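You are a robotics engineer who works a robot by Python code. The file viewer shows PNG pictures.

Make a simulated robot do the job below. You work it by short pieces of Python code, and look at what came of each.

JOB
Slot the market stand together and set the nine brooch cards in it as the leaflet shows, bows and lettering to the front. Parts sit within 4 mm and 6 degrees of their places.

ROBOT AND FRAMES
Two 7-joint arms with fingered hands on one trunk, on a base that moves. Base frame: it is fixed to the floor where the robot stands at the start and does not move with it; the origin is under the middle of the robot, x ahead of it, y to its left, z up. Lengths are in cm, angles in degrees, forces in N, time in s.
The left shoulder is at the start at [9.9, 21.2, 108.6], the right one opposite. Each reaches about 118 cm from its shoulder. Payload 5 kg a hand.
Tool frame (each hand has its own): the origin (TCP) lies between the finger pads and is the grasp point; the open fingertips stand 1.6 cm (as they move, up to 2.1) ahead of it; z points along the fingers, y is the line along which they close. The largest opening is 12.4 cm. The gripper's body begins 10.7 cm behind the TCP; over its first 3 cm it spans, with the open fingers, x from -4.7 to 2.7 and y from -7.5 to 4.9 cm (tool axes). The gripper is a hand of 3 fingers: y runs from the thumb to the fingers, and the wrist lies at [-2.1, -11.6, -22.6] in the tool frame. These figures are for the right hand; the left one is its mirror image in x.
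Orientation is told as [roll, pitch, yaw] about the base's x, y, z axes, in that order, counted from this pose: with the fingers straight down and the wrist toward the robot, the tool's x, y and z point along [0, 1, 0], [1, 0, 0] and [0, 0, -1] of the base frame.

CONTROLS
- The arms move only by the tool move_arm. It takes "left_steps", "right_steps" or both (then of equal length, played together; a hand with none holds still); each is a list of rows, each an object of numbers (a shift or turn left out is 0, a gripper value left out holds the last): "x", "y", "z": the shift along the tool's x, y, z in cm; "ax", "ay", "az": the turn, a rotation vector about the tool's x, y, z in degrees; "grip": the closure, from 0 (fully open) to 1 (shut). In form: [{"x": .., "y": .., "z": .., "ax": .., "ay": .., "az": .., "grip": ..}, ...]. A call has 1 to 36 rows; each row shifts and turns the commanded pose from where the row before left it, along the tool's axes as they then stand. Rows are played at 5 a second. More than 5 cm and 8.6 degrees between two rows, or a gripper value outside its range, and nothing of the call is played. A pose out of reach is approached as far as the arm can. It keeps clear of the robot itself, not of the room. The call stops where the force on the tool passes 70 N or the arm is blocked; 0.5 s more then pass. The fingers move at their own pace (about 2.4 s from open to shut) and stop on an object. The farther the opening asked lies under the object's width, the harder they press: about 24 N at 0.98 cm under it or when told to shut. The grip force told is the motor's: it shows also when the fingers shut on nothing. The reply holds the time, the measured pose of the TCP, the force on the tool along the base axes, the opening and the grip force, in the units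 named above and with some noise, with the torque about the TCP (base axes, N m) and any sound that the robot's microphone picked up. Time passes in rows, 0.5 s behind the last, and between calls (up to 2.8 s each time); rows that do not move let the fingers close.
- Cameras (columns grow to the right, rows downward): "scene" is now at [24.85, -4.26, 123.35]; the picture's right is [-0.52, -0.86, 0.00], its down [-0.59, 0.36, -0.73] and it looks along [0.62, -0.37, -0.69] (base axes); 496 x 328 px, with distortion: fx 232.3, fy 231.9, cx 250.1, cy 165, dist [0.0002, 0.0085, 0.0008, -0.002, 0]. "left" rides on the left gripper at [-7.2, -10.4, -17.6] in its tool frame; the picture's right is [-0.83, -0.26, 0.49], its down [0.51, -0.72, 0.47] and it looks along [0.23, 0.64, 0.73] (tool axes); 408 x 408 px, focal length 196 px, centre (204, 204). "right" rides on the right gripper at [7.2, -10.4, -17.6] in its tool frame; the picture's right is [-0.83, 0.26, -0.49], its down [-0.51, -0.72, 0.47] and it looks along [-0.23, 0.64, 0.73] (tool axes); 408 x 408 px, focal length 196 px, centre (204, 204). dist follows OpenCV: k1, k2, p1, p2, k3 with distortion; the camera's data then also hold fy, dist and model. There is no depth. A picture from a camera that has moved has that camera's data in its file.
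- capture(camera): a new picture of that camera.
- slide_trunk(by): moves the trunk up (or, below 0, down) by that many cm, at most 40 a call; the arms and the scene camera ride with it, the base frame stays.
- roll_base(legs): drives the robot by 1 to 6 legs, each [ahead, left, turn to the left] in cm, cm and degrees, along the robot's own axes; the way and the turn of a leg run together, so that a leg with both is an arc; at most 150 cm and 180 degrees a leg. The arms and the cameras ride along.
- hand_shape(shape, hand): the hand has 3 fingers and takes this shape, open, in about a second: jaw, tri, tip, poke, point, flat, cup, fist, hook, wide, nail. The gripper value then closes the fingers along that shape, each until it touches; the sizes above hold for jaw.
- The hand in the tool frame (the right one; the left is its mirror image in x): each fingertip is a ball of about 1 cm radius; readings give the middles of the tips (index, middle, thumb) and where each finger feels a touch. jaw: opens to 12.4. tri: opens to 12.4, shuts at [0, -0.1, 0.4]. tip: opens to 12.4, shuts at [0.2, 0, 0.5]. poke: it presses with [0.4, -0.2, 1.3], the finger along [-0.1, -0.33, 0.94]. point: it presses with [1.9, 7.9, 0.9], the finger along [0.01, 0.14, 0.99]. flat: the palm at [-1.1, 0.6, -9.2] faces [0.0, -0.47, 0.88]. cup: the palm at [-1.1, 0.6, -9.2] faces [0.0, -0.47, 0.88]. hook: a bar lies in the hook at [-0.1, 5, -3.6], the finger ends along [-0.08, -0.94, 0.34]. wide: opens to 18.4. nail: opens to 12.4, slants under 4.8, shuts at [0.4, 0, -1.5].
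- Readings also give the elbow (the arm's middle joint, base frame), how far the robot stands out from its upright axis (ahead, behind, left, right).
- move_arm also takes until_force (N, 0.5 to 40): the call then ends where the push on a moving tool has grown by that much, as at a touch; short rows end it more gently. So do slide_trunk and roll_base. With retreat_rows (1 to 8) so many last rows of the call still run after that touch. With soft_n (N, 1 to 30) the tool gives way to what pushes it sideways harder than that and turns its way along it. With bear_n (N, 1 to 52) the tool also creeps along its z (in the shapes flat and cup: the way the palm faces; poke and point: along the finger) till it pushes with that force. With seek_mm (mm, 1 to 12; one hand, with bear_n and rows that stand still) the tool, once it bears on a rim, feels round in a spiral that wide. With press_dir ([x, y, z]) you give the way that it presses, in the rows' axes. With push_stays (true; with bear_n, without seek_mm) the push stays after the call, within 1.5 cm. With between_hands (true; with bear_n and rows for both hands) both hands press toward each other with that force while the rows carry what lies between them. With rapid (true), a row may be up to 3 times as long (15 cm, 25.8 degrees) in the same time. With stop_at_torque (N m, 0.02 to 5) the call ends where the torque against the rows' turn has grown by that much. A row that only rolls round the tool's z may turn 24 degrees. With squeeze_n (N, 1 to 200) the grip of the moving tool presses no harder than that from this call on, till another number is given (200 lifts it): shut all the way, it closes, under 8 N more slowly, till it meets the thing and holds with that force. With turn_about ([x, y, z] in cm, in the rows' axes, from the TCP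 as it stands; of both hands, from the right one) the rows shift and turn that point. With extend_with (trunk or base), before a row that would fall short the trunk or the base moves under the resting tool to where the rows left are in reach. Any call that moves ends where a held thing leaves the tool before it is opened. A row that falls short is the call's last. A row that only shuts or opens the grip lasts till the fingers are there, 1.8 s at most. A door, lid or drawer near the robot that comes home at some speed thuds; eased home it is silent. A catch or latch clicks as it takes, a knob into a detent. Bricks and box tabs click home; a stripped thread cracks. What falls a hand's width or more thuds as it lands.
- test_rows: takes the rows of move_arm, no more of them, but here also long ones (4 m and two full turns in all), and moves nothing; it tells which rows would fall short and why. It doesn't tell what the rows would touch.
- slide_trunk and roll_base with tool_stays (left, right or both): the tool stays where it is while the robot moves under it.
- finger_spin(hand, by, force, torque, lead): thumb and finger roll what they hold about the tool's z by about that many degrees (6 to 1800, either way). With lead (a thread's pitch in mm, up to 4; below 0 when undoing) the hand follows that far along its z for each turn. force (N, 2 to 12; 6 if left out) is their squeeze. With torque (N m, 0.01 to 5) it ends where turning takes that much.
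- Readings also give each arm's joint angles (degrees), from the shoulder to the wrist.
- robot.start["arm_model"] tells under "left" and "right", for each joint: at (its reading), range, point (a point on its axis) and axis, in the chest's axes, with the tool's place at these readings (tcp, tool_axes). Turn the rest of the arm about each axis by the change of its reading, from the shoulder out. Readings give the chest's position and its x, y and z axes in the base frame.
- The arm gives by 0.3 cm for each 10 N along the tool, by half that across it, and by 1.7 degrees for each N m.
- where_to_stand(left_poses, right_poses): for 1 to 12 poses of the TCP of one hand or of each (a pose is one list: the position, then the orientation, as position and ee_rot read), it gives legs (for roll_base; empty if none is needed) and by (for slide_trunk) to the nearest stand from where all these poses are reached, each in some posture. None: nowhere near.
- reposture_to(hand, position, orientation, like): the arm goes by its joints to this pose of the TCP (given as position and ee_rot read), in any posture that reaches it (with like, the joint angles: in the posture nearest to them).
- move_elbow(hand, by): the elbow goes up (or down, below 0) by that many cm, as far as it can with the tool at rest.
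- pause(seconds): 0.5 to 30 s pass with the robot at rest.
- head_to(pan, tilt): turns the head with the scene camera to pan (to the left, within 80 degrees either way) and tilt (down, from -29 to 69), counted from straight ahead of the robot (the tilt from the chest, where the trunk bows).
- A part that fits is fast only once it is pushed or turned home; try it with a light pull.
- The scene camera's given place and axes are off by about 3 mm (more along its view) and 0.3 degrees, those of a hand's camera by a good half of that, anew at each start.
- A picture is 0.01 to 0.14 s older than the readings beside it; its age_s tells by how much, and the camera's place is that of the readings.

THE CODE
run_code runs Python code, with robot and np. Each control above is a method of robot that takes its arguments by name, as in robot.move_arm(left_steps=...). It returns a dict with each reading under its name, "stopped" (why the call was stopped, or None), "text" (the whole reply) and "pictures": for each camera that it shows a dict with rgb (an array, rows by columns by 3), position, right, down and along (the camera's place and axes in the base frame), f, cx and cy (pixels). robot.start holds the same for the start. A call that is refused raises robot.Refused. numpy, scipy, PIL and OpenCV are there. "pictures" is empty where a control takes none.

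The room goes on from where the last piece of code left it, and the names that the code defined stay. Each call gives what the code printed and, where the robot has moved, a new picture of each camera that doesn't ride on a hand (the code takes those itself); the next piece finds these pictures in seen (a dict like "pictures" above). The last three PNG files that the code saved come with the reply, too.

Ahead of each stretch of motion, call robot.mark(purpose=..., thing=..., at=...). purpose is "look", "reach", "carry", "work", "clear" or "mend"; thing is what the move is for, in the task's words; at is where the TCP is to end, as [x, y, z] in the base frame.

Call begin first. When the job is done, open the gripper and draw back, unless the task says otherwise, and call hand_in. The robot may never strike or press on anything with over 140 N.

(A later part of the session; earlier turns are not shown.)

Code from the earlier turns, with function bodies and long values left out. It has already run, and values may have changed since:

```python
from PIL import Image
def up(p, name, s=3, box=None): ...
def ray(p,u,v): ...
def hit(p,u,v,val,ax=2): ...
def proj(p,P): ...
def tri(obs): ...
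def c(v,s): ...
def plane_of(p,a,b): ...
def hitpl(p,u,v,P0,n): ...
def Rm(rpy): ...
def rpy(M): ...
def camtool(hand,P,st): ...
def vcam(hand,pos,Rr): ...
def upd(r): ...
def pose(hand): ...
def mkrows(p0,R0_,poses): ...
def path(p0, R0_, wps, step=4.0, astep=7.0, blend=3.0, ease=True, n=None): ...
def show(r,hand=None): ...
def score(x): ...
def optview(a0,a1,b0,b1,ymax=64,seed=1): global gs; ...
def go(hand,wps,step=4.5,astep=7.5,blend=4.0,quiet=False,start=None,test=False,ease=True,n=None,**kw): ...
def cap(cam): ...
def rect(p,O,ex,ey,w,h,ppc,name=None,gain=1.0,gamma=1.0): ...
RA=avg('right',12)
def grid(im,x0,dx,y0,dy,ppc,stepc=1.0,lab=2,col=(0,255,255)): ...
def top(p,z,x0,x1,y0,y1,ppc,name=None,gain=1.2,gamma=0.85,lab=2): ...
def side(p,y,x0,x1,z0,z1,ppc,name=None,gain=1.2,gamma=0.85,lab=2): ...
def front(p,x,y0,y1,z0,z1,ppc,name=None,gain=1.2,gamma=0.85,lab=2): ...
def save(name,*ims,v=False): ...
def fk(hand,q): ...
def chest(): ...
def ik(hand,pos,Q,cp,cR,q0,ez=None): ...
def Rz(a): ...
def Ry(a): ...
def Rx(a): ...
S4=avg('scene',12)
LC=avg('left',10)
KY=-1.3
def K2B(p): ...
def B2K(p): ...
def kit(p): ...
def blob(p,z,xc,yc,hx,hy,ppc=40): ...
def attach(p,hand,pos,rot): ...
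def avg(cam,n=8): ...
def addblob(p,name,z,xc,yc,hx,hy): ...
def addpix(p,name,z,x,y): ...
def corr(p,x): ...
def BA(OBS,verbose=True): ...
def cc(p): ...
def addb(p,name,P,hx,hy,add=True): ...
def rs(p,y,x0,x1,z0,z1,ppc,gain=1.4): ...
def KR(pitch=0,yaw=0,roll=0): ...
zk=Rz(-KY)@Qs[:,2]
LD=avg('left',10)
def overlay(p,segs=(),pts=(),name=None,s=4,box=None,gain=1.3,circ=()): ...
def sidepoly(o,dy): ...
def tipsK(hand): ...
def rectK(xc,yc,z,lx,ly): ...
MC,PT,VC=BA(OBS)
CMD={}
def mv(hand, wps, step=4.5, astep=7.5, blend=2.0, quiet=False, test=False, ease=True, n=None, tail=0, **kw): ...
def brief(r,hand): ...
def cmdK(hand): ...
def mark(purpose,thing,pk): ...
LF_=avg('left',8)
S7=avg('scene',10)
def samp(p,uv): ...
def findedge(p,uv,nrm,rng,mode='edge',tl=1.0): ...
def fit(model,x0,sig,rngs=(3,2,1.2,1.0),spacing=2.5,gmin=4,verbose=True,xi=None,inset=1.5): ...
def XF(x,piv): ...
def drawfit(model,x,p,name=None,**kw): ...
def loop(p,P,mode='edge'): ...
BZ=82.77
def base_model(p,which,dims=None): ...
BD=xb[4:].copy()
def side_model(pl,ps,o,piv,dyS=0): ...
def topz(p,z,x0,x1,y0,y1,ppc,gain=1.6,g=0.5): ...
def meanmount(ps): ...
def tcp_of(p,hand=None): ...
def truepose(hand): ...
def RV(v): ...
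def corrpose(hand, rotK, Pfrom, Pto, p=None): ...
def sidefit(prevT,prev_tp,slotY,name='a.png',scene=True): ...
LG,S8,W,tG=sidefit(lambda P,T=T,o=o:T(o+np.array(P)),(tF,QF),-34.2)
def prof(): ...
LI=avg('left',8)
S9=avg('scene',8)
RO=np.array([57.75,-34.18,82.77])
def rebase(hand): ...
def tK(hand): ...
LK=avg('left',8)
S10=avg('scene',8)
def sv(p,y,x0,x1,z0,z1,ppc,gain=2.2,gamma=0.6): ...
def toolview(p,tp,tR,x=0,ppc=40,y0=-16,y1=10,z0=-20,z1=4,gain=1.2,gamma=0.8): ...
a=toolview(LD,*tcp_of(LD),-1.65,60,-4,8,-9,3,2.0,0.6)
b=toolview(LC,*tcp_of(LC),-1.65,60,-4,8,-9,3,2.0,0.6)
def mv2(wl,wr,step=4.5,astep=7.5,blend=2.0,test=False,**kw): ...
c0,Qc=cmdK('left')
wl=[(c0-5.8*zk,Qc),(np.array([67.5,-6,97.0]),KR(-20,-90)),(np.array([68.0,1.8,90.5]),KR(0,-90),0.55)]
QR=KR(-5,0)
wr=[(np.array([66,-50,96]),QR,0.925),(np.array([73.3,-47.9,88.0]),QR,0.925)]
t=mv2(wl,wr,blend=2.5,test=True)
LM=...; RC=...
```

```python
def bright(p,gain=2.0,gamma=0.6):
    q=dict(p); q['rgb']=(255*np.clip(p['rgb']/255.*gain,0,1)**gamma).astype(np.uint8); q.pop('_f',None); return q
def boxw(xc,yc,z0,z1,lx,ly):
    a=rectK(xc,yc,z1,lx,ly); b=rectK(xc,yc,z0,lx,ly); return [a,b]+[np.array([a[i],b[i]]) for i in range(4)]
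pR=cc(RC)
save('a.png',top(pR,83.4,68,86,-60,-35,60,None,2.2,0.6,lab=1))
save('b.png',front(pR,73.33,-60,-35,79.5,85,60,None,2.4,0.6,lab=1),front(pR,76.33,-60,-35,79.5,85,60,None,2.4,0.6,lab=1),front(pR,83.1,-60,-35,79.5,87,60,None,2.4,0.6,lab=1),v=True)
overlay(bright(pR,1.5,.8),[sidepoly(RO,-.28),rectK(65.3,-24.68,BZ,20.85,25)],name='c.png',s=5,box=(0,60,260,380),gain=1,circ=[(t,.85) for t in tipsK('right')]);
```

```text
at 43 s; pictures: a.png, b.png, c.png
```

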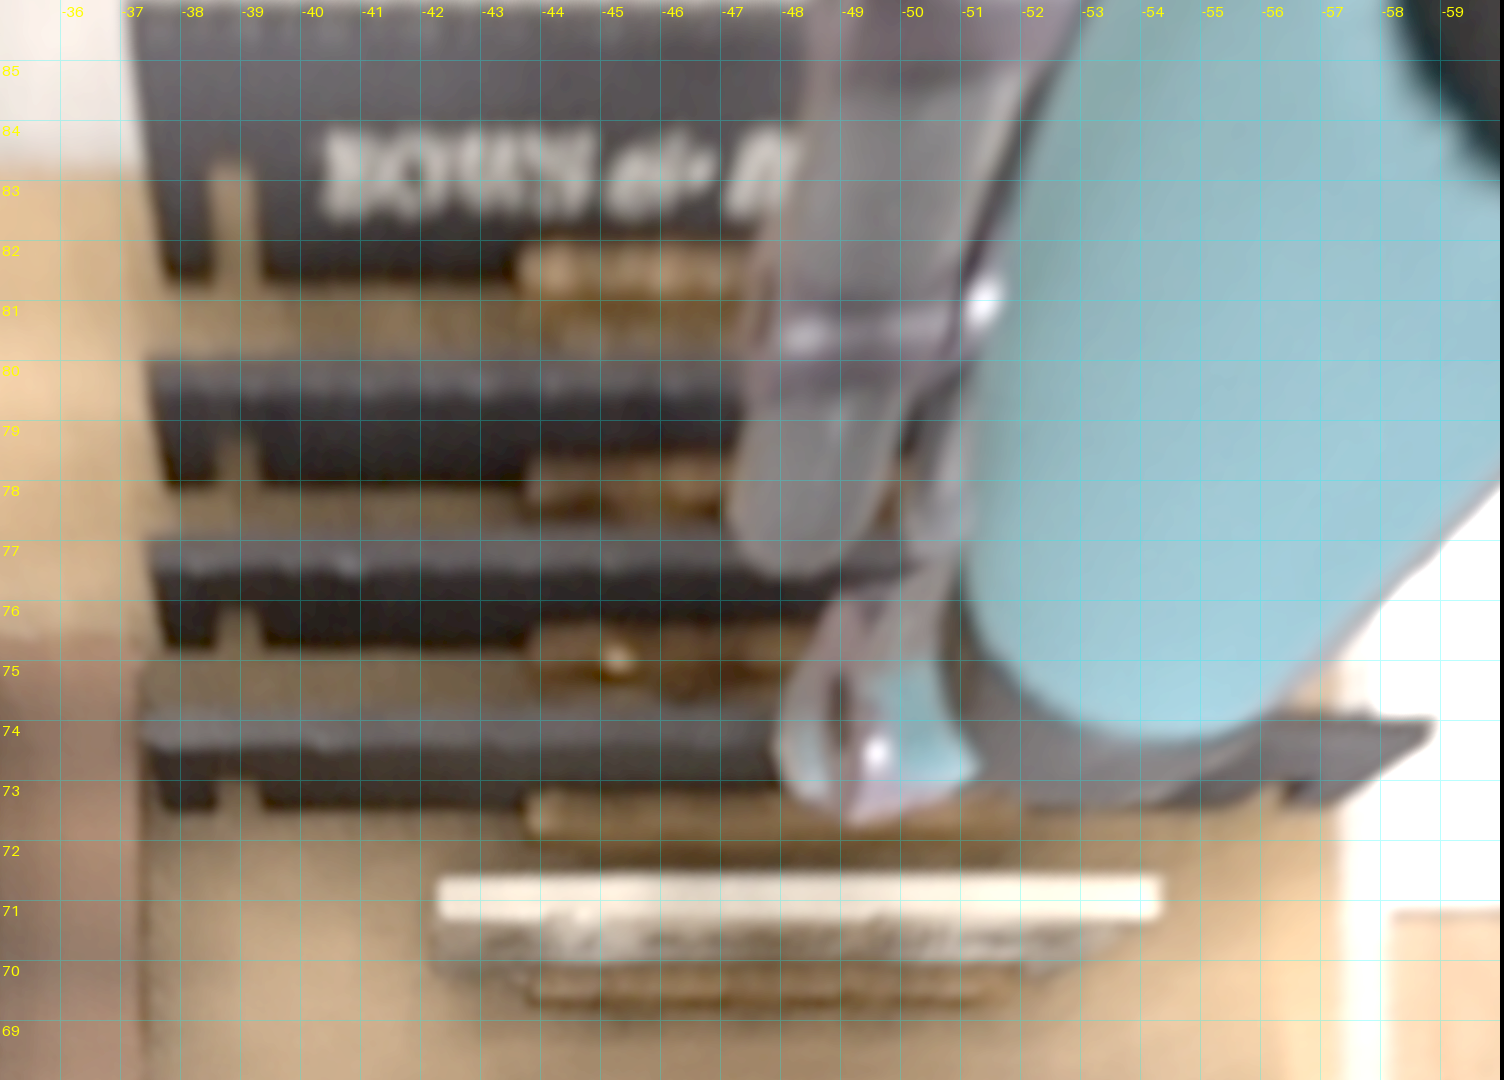

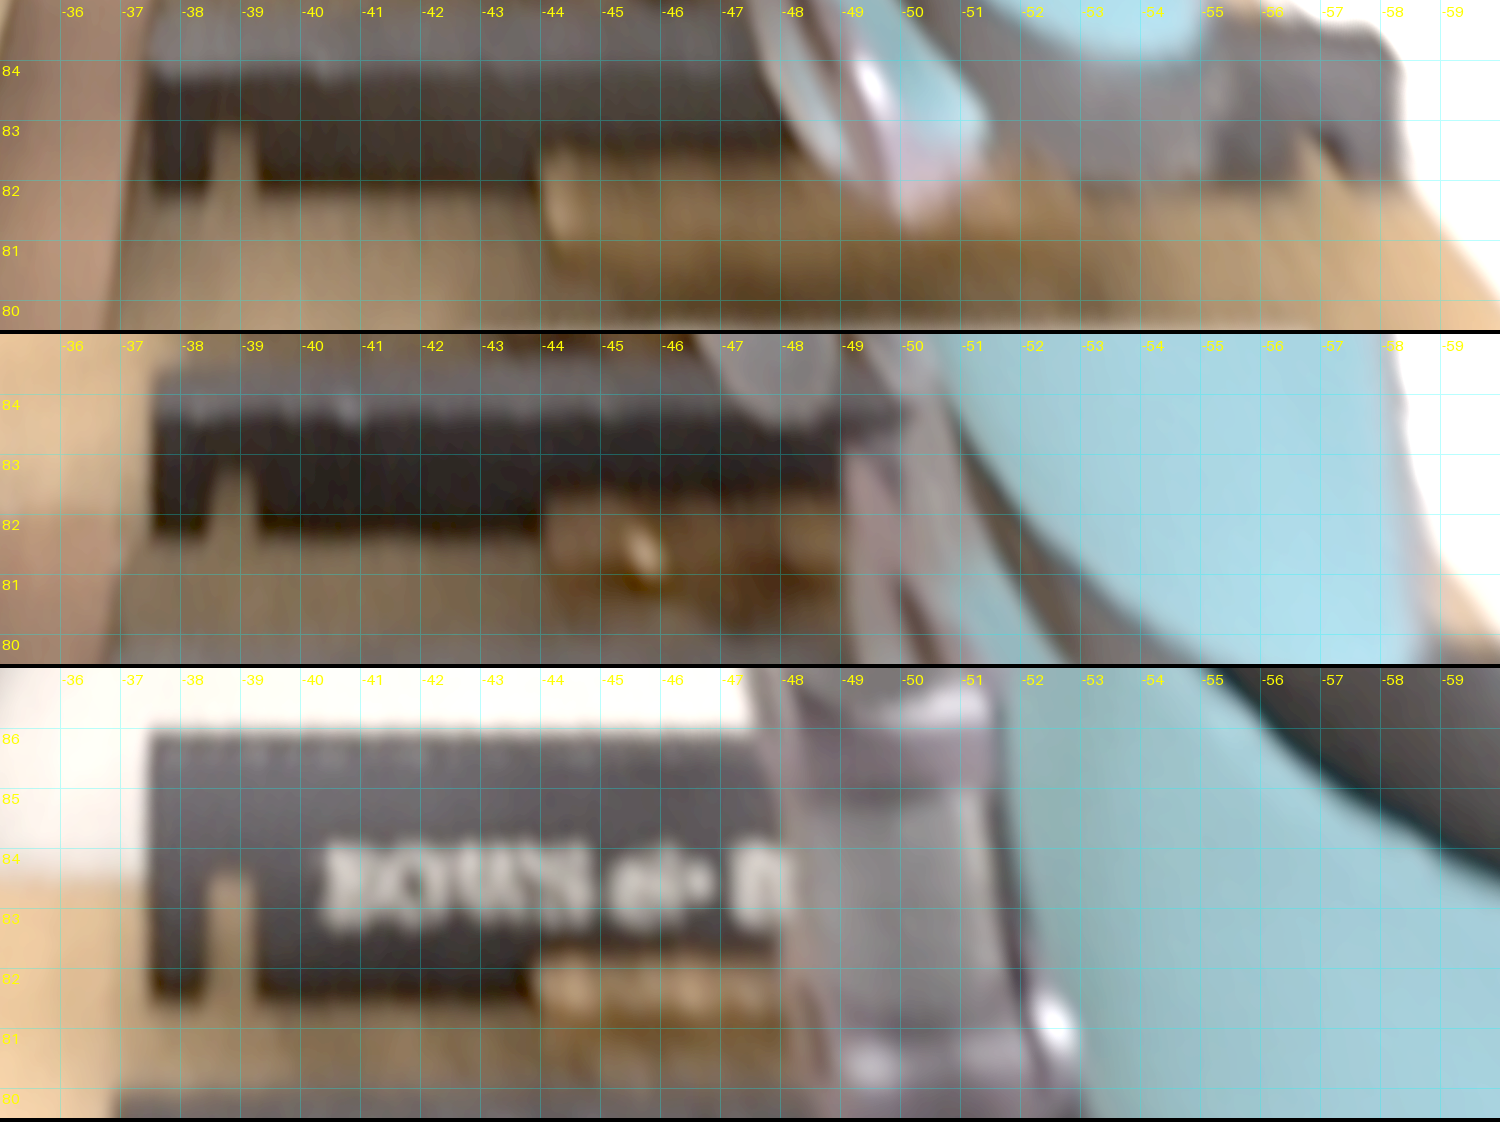

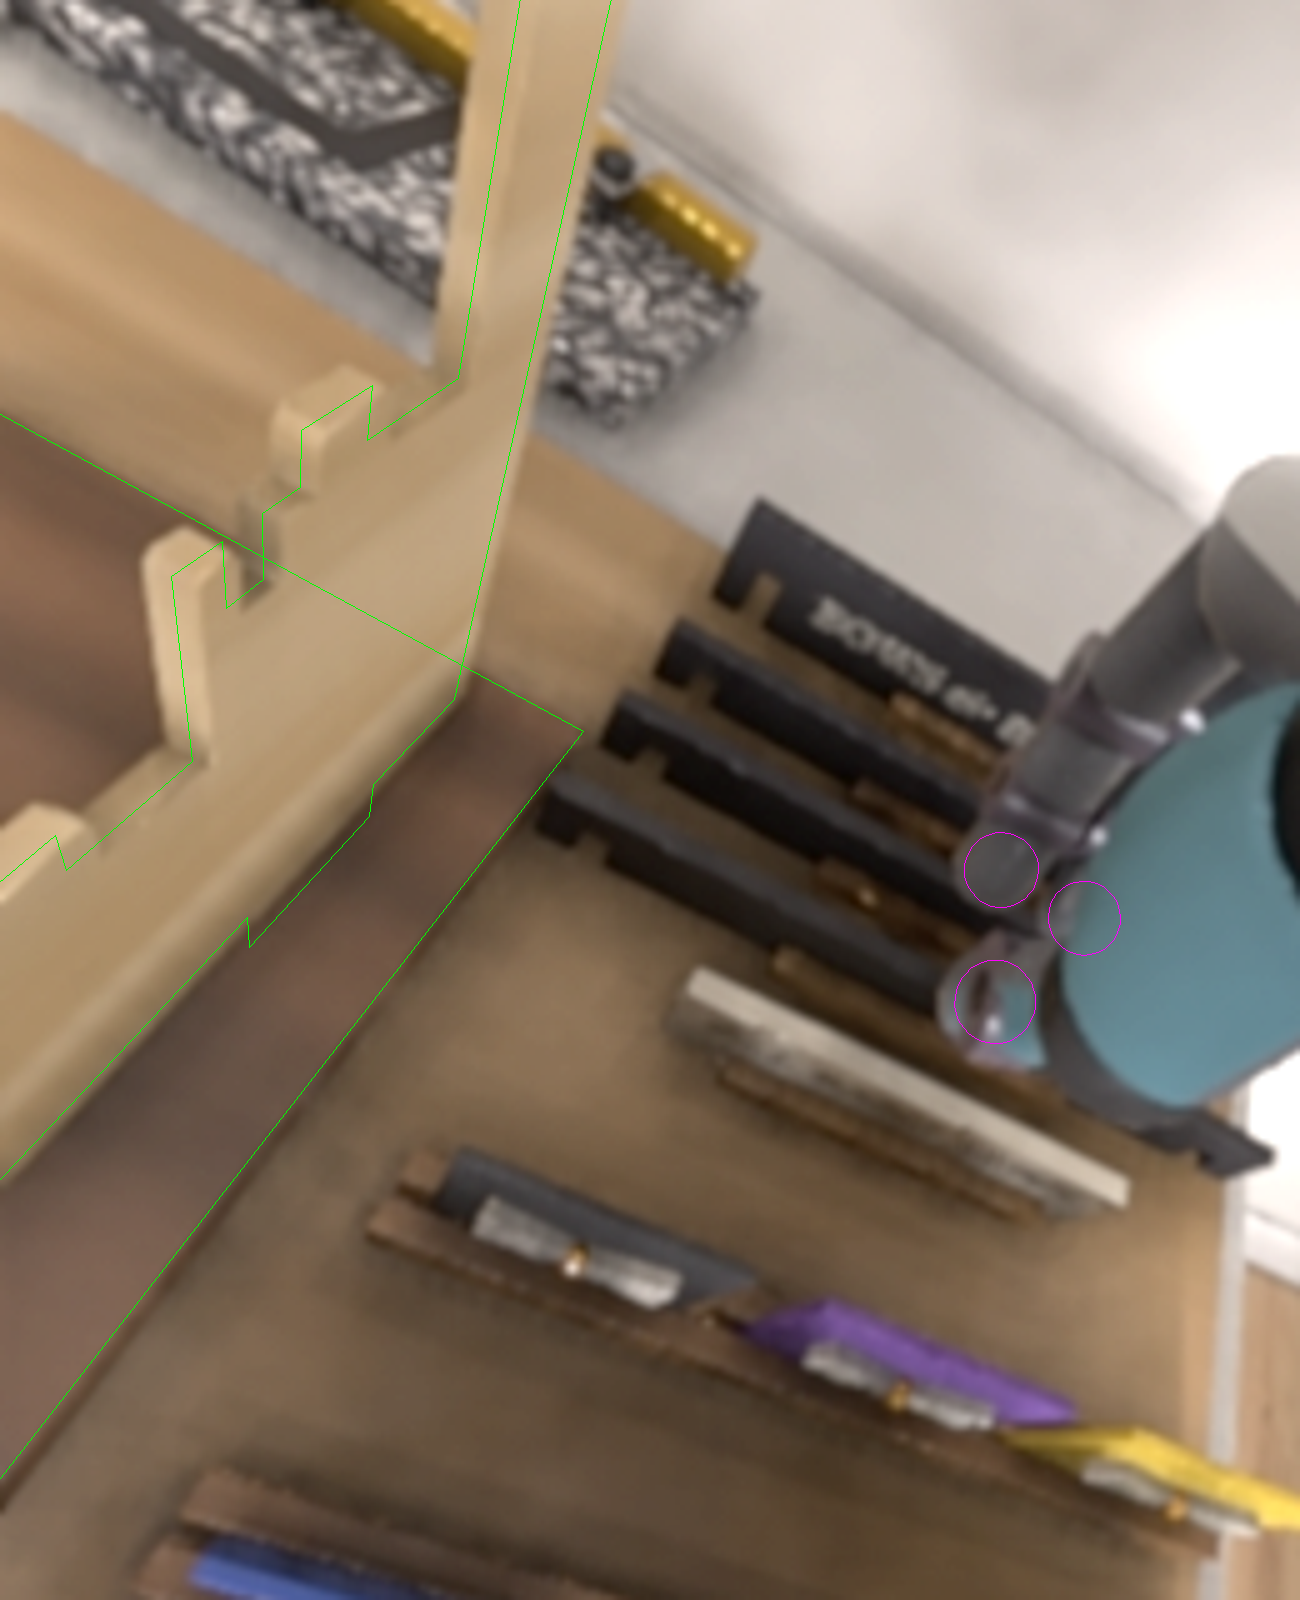

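```python
def ccx(p,x):
    if '_f' not in p: p['_f']=p['rgb'].astype(float)
    return kit(corr(p,x))
def BR_(p,g=1.6,ga=0.75):
    if '_b' not in p: p['_b']=bright(p,g,ga); p['_b']['_f']=p['_b']['rgb'].astype(float)
    return p['_b']
def panel_segs(p,o,lean,which=(0,1,2),post=True,bottom=True,th=.56,near=True):
    h=th/2; sg=1 if p['position'][1]>o[1] else -1; S=[]
    L=lambda u,s,w:np.array(o)+[u,s+w*np.tan(np.radians(lean)),w]
    for k in which:
        xx=5*k; z=3+4*k; fr=p['position'][0]<o[0]+xx
        S.append((p,L(xx,-sg*h if fr else sg*h,z-.3),L(xx,-sg*h if fr else sg*h,z-2.6)))
        S.append((p,L(xx+3.4,-sg*h,z),L(xx+4.5,-sg*h,z))); S.append((p,L(xx+2.1,-sg*h,z+.95),L(xx+2.9,-sg*h,z+.95)))
    if post:
        S.append((p,L(15,-sg*h,13.5),L(15,-sg*h,22))); S.append((p,L(17.0,sg*h,12),L(17.0,sg*h,22)))
    if bottom: S.append((p,L(0.3,sg*h,0),L(16.7,sg*h,0)))
    return S
def rack_model(x):
    pr=ccx(BR_(RC),x[:6]); S=[]
    xs_,zs,x1,x2,x3,zt,zb,yc,Ln,th,xh,zh,ys,Ls,px,py,lean=x[6:23]; h=th/2
    S+=panel_segs(pr,(px,py,BZ),lean,(2,),True,True)
    S+=panel_segs(cI,(px,py,BZ),lean)+panel_segs(cM,(px,py,BZ),lean,bottom=False)+panel_segs(cS,(px,py,BZ),lean,post=False,bottom=False)
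    S.append((pr,(56,BD[2],BZ),(72,BD[2],BZ))); S.append((pr,(BD[1],-35,BZ),(BD[1],-37,BZ)))
    yl,yr=yc+Ln/2,yc-Ln/2
    for X,Z in ((x1,zt),(x2,zt),(x3,zt),(xh,zh)):
        S+=[(pr,(X+h,yl-.2,Z),(X+h,-43.5,Z)),(pr,(X-h,yl-2,zb),(X-h,-43.5,zb)),(pr,(X-h,yl,zb),(X-h,yl,Z)),(pr,(X-h,yl,Z),(X+h,yl,Z))]
        if X!=xh: S+=[(pr,(X-h,yl-.2,Z),(X-h,-46,Z))]
    S+=[(pr,(x1-h,yr,zb),(x1-h,yr,zt)),(pr,(x1+h,yr,zt),(x1+h,yr+1.2,zt)),(pr,(x1-h,-54,zb),(x1-h,-56.5,zb))]
    S+=loop(pr,rectK(xs_,ys,zs,th,Ls))
    for p in (cG,cF):
        S+=loop(p,rectK(xs_,ys,zs,th,Ls))
        for X in (x1,x2,x3): S+=[(p,(X-h,yr,zt),(X+h,yr,zt)),(p,(X+h,yr,zt),(X+h,yr+3,zt))]+([(p,(X+h,-44,zt),(X+h,-52,zt))] if X!=x3 else [])
        S+=[(p,(x1-h,yr,zt),(x1-h,yr,zb))]
    S+=[(c4,(xh+h,yl,zh),(xh+h,yr,zh)),(c4,(xh-h,yr,zh),(xh-h,yr,zb+1)),(c4,(xh+h,yl,zh),(xh+h,yl,zb)),(c4,(x1-h,yl-2,zb),(x1-h,-41.5,zb)),(c4,(xs_+h,ys+5.5,zs),(xs_+h,ys,zs))]
    S+=[(cC,(xh+h,yl,zh),(xh+h,yr,zh)),(cC,(xh+h,yl,zh),(xh+h,yl,zb)),(cC,(x3+h,yl,zt-.3),(x3+h,yl,zb)),(cC,(xh-h,yl,zb),(xh+h,yl,zb)),(cC,(x3-h,yl,zb),(x3+h,yl,zb))]
    for p in (RA,):
        q=ccx(p,x[:6]); S+=base_model(q,['LF','LB','RF','RB','strip'],BD)(np.zeros(4))
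    return S
cI,cM,cS,cG,cF,c4,cC=[ccx(p,MC[p['hand']]) for p in (LI,LM,S9,BR_(LG),BR_(LF_),S4,LC)]
x0=np.r_[MC['right'],70.8,83.6,73.75,76.7,79.7,83.3,81.2,-48.1,21.3,.56,83.3,85.3,-48.1,11.8,57.78,-34.2,0]
sig=np.r_[.15,.15,.2,.14,.14,.14,[.5]*9,.03,.5,.5,.5,.5,.1,.05,.5]
xr=fit(rack_model,x0,sig,rngs=(2.5,1.5,1.0),verbose=False)
for n,v in zip('mx my mz mrx mry mrz xs zs x1 x2 x3 zt zb yc Ln th xh zh ys Ls px py lean'.split(),xr): print(n,round(v,2),end='; ')
print(len(fit.e),np.median(np.abs(fit.e)))
Sg=rack_model(xr)
overlay(Sg[0][0],[np.array(s[1:3]) for s in Sg if s[0] is Sg[0][0]],name='a.png',s=5,box=(0,100,270,340),gain=1,circ=[(t,.85) for t in tipsK('right')]);
overlay(cG,[np.array(s[1:3]) for s in Sg if s[0] is cG],name='b.png',s=10,box=(180,150,270,250),gain=1);
```

```text
mx 0.1; my -0.05; mz -0.5; mrx -0.13; mry 0.03; mrz 0.04; xs 70.79; zs 83.75; x1 73.85; x2 76.83; x3 79.79; zt 83.4; zb 81.26; yc -48.3; Ln 21.72; th 0.69; xh 83.57; zh 85.32; ys -48.31; Ls 11.98; px 57.75; py -34.21; lean -0.07; 909 0.1398862217722568
at 43 s; pictures: a.png, b.png
```

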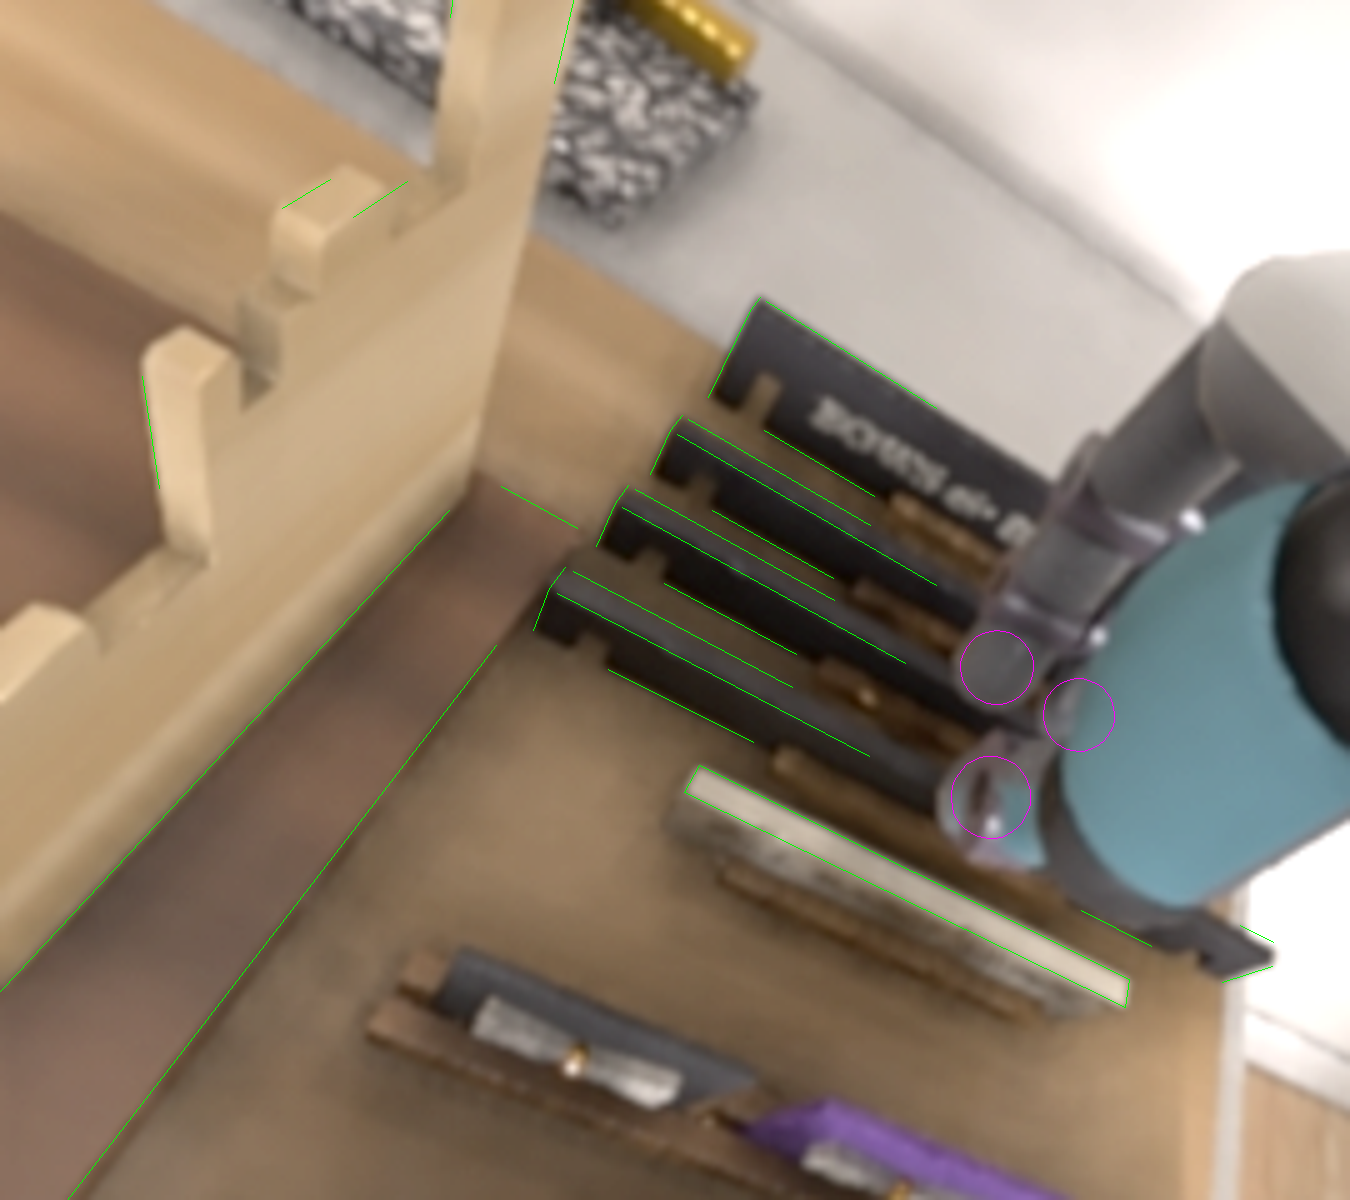

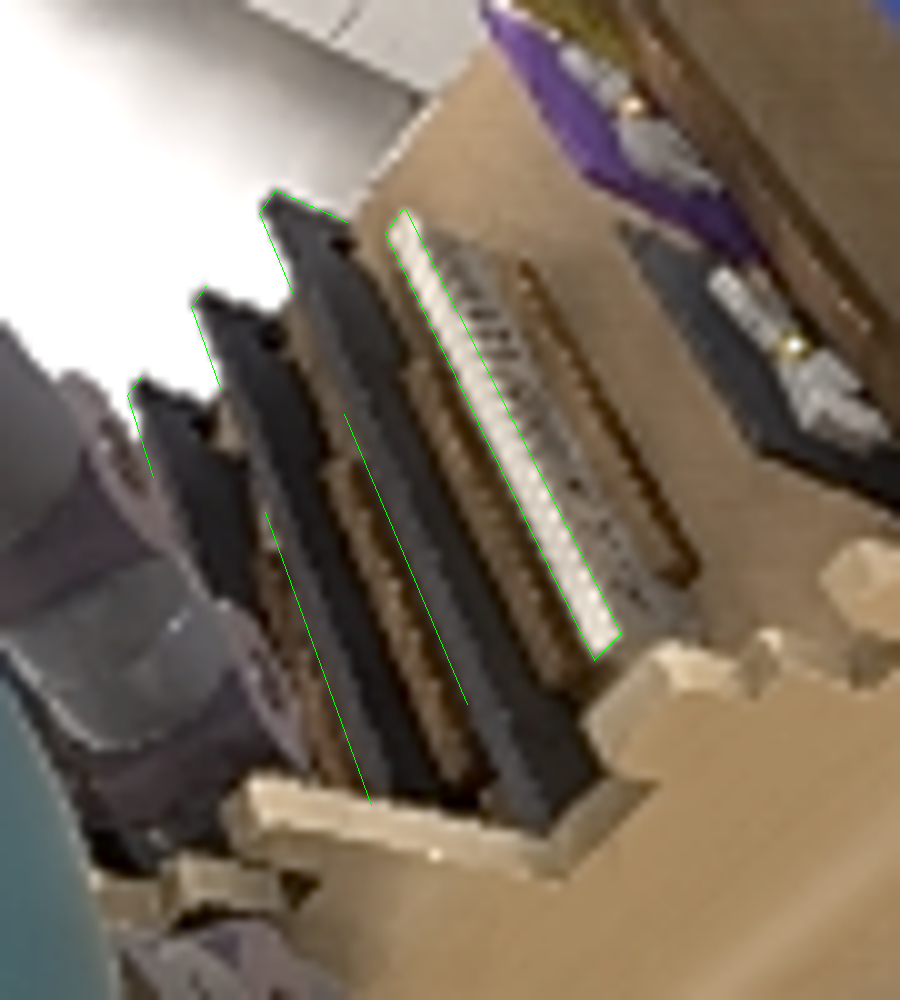

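```python
MC['right']=xr[:6].copy(); RY=-48.3; RX=[73.85,76.83,79.8]; RZ=83.35
def approach(hand,tgt,Q,grip=None,above=1.3,uf=2.0,via=(),step=2.5,fine=0.3):
    rebase(hand); tgt=np.array(tgt,float)
    mv(hand,list(via)+[(tgt+[0,0,above],Q,grip)],step=step,quiet=True)
    e=tgt+[0,0,above]-tK(hand); print('err above',e.round(2))
    c0,Qc=cmdK(hand)
    r=mv(hand,[(c0+[e[0],e[1],-0.3],Qc),(c0+[e[0],e[1],e[2]-above],Qc)],step=fine,blend=0,ease=False,until_force=uf)
    print('at',tK(hand).round(2),'wanted',tgt.round(2),r[hand+'_fingertips']); return r
QR=KR(-2,0); g=np.array([73.92,RY+0.1,83.42])
mark('reach','riser',g)
r=approach('right',g,QR,0.951)
RD=avg('right',8); up(BR_(RD),'a.png',6,(60,140,300,340))
```

```text
err above [0.04 0.02 0.01]
right K [ 73.91 -48.42  83.85] rot [-0.1, -2.5, -1.2] F [-0.2, 0.5, 1.8] M [-0.03, -0.02, -0.01] gap 0.59 gf 0.0 t 46.0 stop stopped in row 5 (right hand): the force on the tool changed by as much as was asked; the commanded pose now lies on the row's line, as far along as the tool got ['right_touch: [-, [-1.6, 2.8, 0.54], -]', "stopped in row 5 (right hand): the force on the tool changed by as much as was asked; the commanded pose now lies on the row's line, as far along as the tool got"]
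at [ 73.88 -48.35  83.84] wanted [ 73.92 -48.2   83.42] [[0.79, 1.19, 0.52], [-1.53, 1.24, 0.47], [-0.02, -1.32, 0.42]]
at 46 s; pictures: scene, a.png
```

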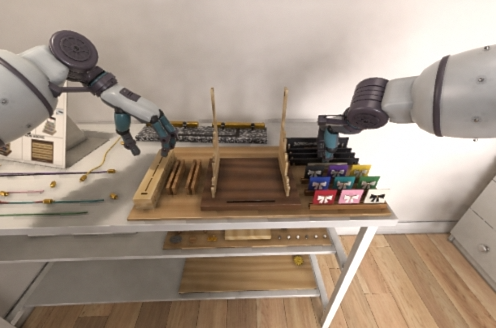

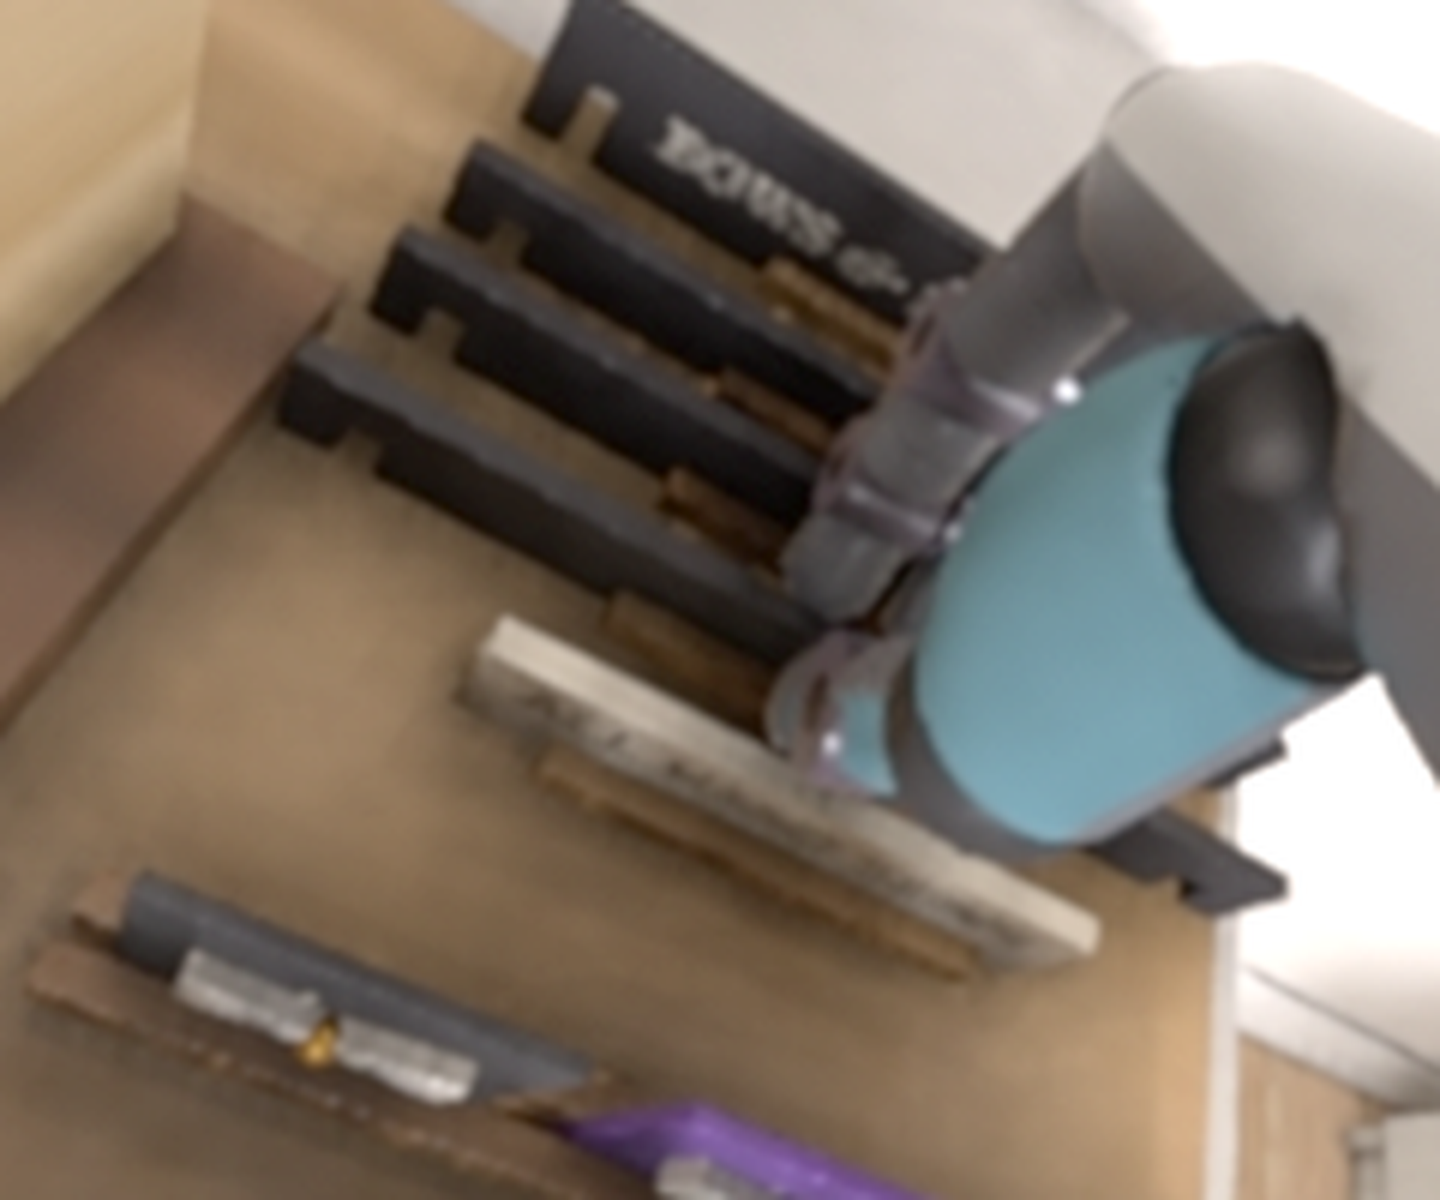

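```python
rebase('right'); c0,Qc=cmdK('right'); QcK=Rz(-KY)@Qc
piv=c0+QcK@np.array([-1.6,2.8,0.54])
QR=KR(-5.5,0,-9.5); D=Rz(-KY)@QR@Qc.T@Rz(KY); g=piv+D@(c0-piv); print(c0.round(2),g.round(2))
mark('reach','riser',g)
r=mv('right',[(g,QR)],step=0.3,astep=3,until_force=2.5,ease=False)
print(tK('right').round(2),r['right_fingertips'],[t.round(2) for t in tipsK('right')])
```

```text
[ 73.88 -48.35  83.84] [ 73.86 -48.33  83.41]
right K [ 73.88 -48.34  83.33] rot [-9.4, -5.2, -0.2] F [-0.5, -0.6, 0.4] M [-0.03, 0.01, 0.0] gap 0.59 gf 0.0 t 47.3 stop None ['right_touch: [-, [-1.46, 2.72, 0.47], -]']
[ 73.77 -48.32  83.45] [[0.79, 1.19, 0.52], [-1.53, 1.24, 0.47], [-0.02, -1.32, 0.42]] [array([ 75.11, -47.62,  82.8 ]), array([ 75.17, -49.9 ,  83.23]), array([ 72.61, -48.45,  82.8 ])]
at 47 s; pictures: scene
```

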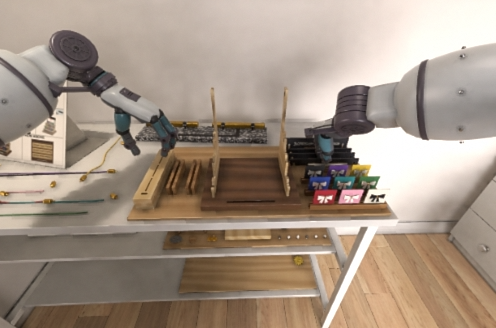

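```python
r=upd(robot.move_arm(right_steps=[{'grip':1.0},{}])); brief(r,'right'); print(r['right_fingertips'])
RE=avg('right',8); tRE=tcp_of(RE); print(B2K(tRE[0]).round(2),rpy(tRE[1]).round(2))
def riser_wire(W,Ln=21.6,H=2.05,sd=1.0,sw=.7,th=.6):
    # local: x thickness, y length, z=0 top
    out=[]
    P=[(Ln/2,0),(Ln/2,-H),(9.5+sw/2,-H),(9.5+sw/2,-H+sd),(9.5-sw/2,-H+sd),(9.5-sw/2,-H)]; P=P+[(-a,b) for a,b in P[::-1]]+[P[0]]
    out.append(W(np.array([(-th/2,a,b) for a,b in P]))); out.append(W(np.array([(-th/2,Ln/2,0),(th/2,Ln/2,0),(th/2,-Ln/2,0),(-th/2,-Ln/2,0)]))); return out
overlay(cc(BR_(RE)),riser_wire(lambda P:P+[RX[0],RY,RZ]),name='a.png',s=6,box=(60,140,300,340),gain=1);
```

```text
right K [ 73.87 -48.36  83.29] rot [-9.4, -5.2, -0.2] F [-0.7, 0.0, -0.5] M [0.0, -0.01, 0.02] gap 0.24 gf 24.2 t 48.2 stop None ['right_touch: [[0.8, 0.34, 0.41], [-1.48, 0.38, 0.39], [-0.08, -0.26, 0.4]]']
[[0.8, 0.96, 0.57], [-1.49, 1.01, 0.51], [0.02, -1.04, 0.31]]
[ 73.76 -48.34  83.43] [-9.32 -5.14 -0.43]
at 48 s; pictures: scene, a.png
```

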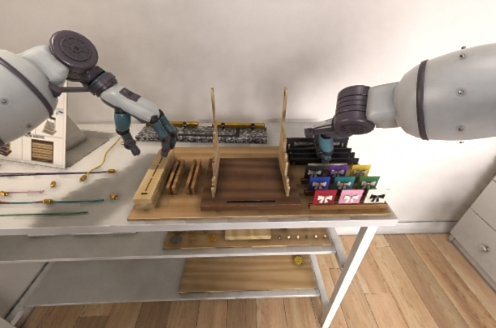

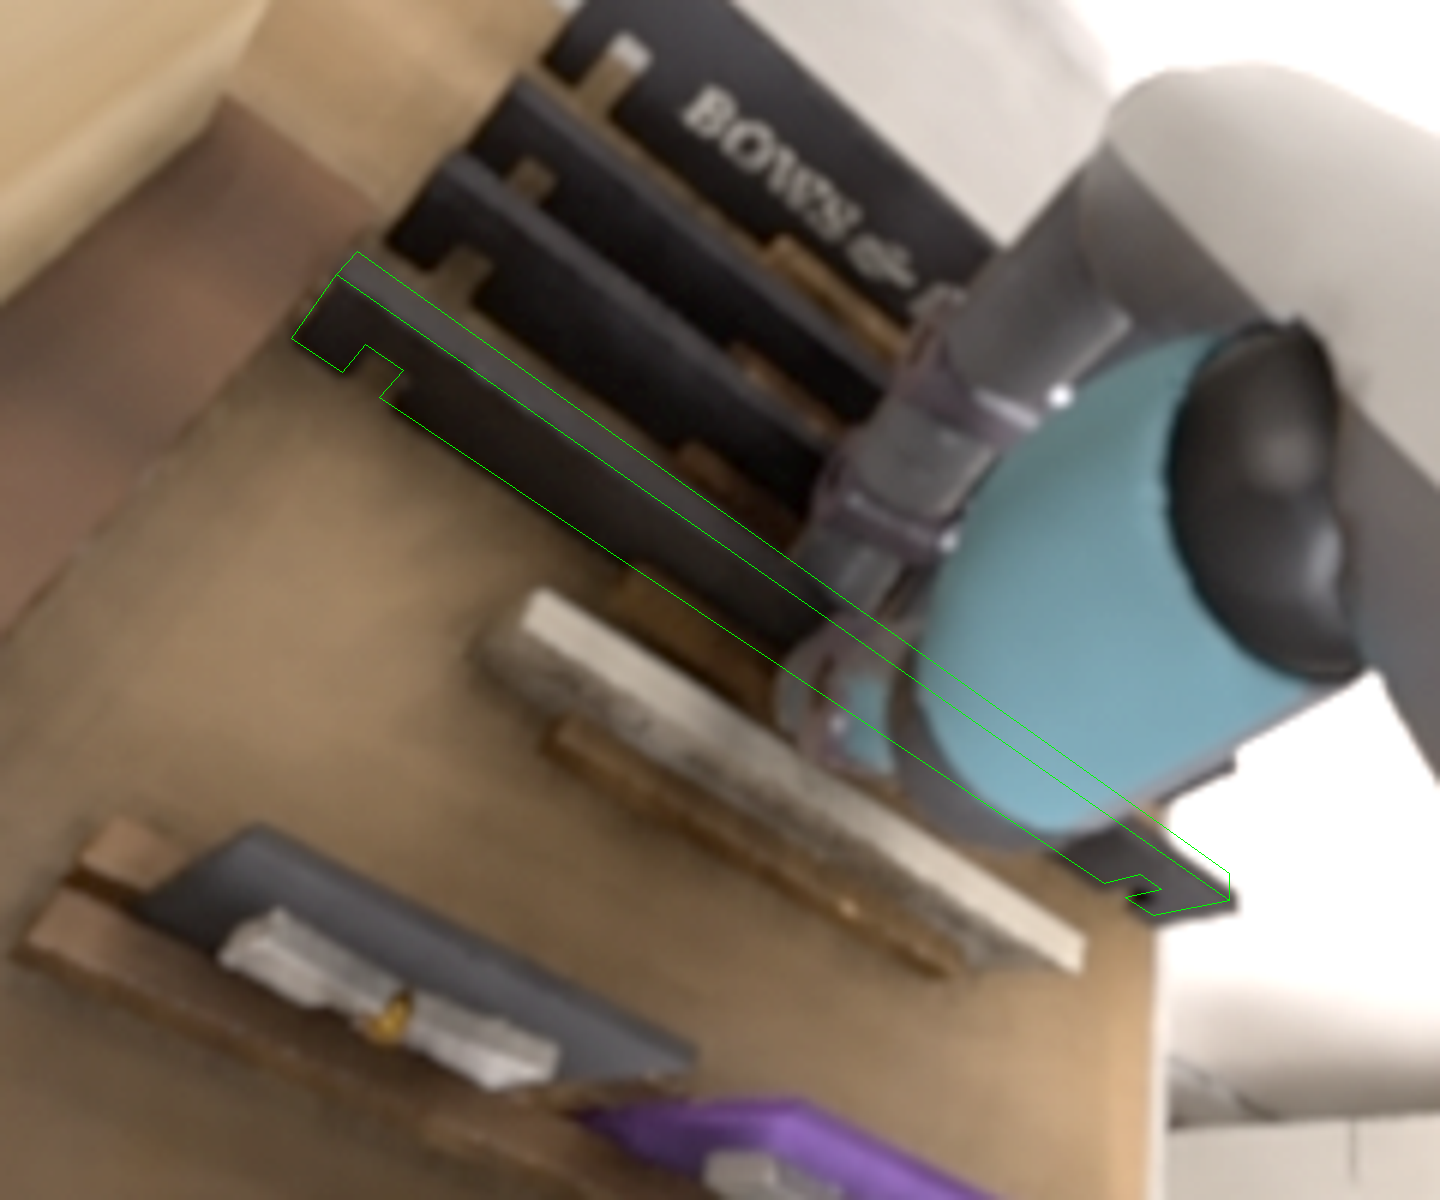

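```python
rebase('right'); g0,Qg=cmdK('right'); offR=g0-np.array([RX[0],RY,RZ])
STEP=[np.array([58.76+5*k,-24.7,BZ+3+4*k]) for k in range(3)]
fin=STEP[0]+offR; hov=fin+[0,0,2.7]
mark('carry','riser',fin)
r=mv('right',[(g0+[0,0,4.0],Qg),(np.array([64,-47.2,94]),Qg),(hov+[0,-3,4.0],Qg),(hov,Qg)],step=3.2,blend=2.0)
RF_=avg('right',8); LN=avg('left',8); S12=avg('scene',8); tRF=tcp_of(RF_); now=B2K(tRF[0]); print(now.round(2),hov.round(2),r['right_joint angles'])
oR=now-offR
LO=np.array([57.77,-15.2,BZ]); RO=np.array([57.75,-34.2,BZ])
W=lambda P:P+oR
overlay(cc(BR_(RF_)),riser_wire(W)+[sidepoly(LO,-.3),sidepoly(RO,.3)],name='a.png',s=5,box=(30,100,330,340),gain=1);
overlay(cc(BR_(LN)),riser_wire(W)+[sidepoly(LO,.3),sidepoly(RO,.3)],name='b.png',s=10,box=(160,60,290,180),gain=1);
overlay(cc(S12),riser_wire(W),name='c.png',s=12,box=(195,150,310,215),gain=1.3);
```

```text
right K [ 58.87 -24.77  88.38] rot [-9.4, -5.2, -0.2] F [0.0, -0.2, -0.1] M [-0.02, 0.03, 0.01] gap 0.19 gf 24.2 t 52.1 stop None ['right_touch: [[0.97, 0.32, 0.4], [-1.6, 0.26, 0.41], [-0.02, -0.26, 0.48]]']
[ 58.72 -24.74  88.61] [ 58.67 -24.74  88.55] [-40.7, 146.6, 78.8, 121.4, 54.4, -88.8, 87.9]
at 52 s; pictures: scene, a.png, b.png, c.png
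```

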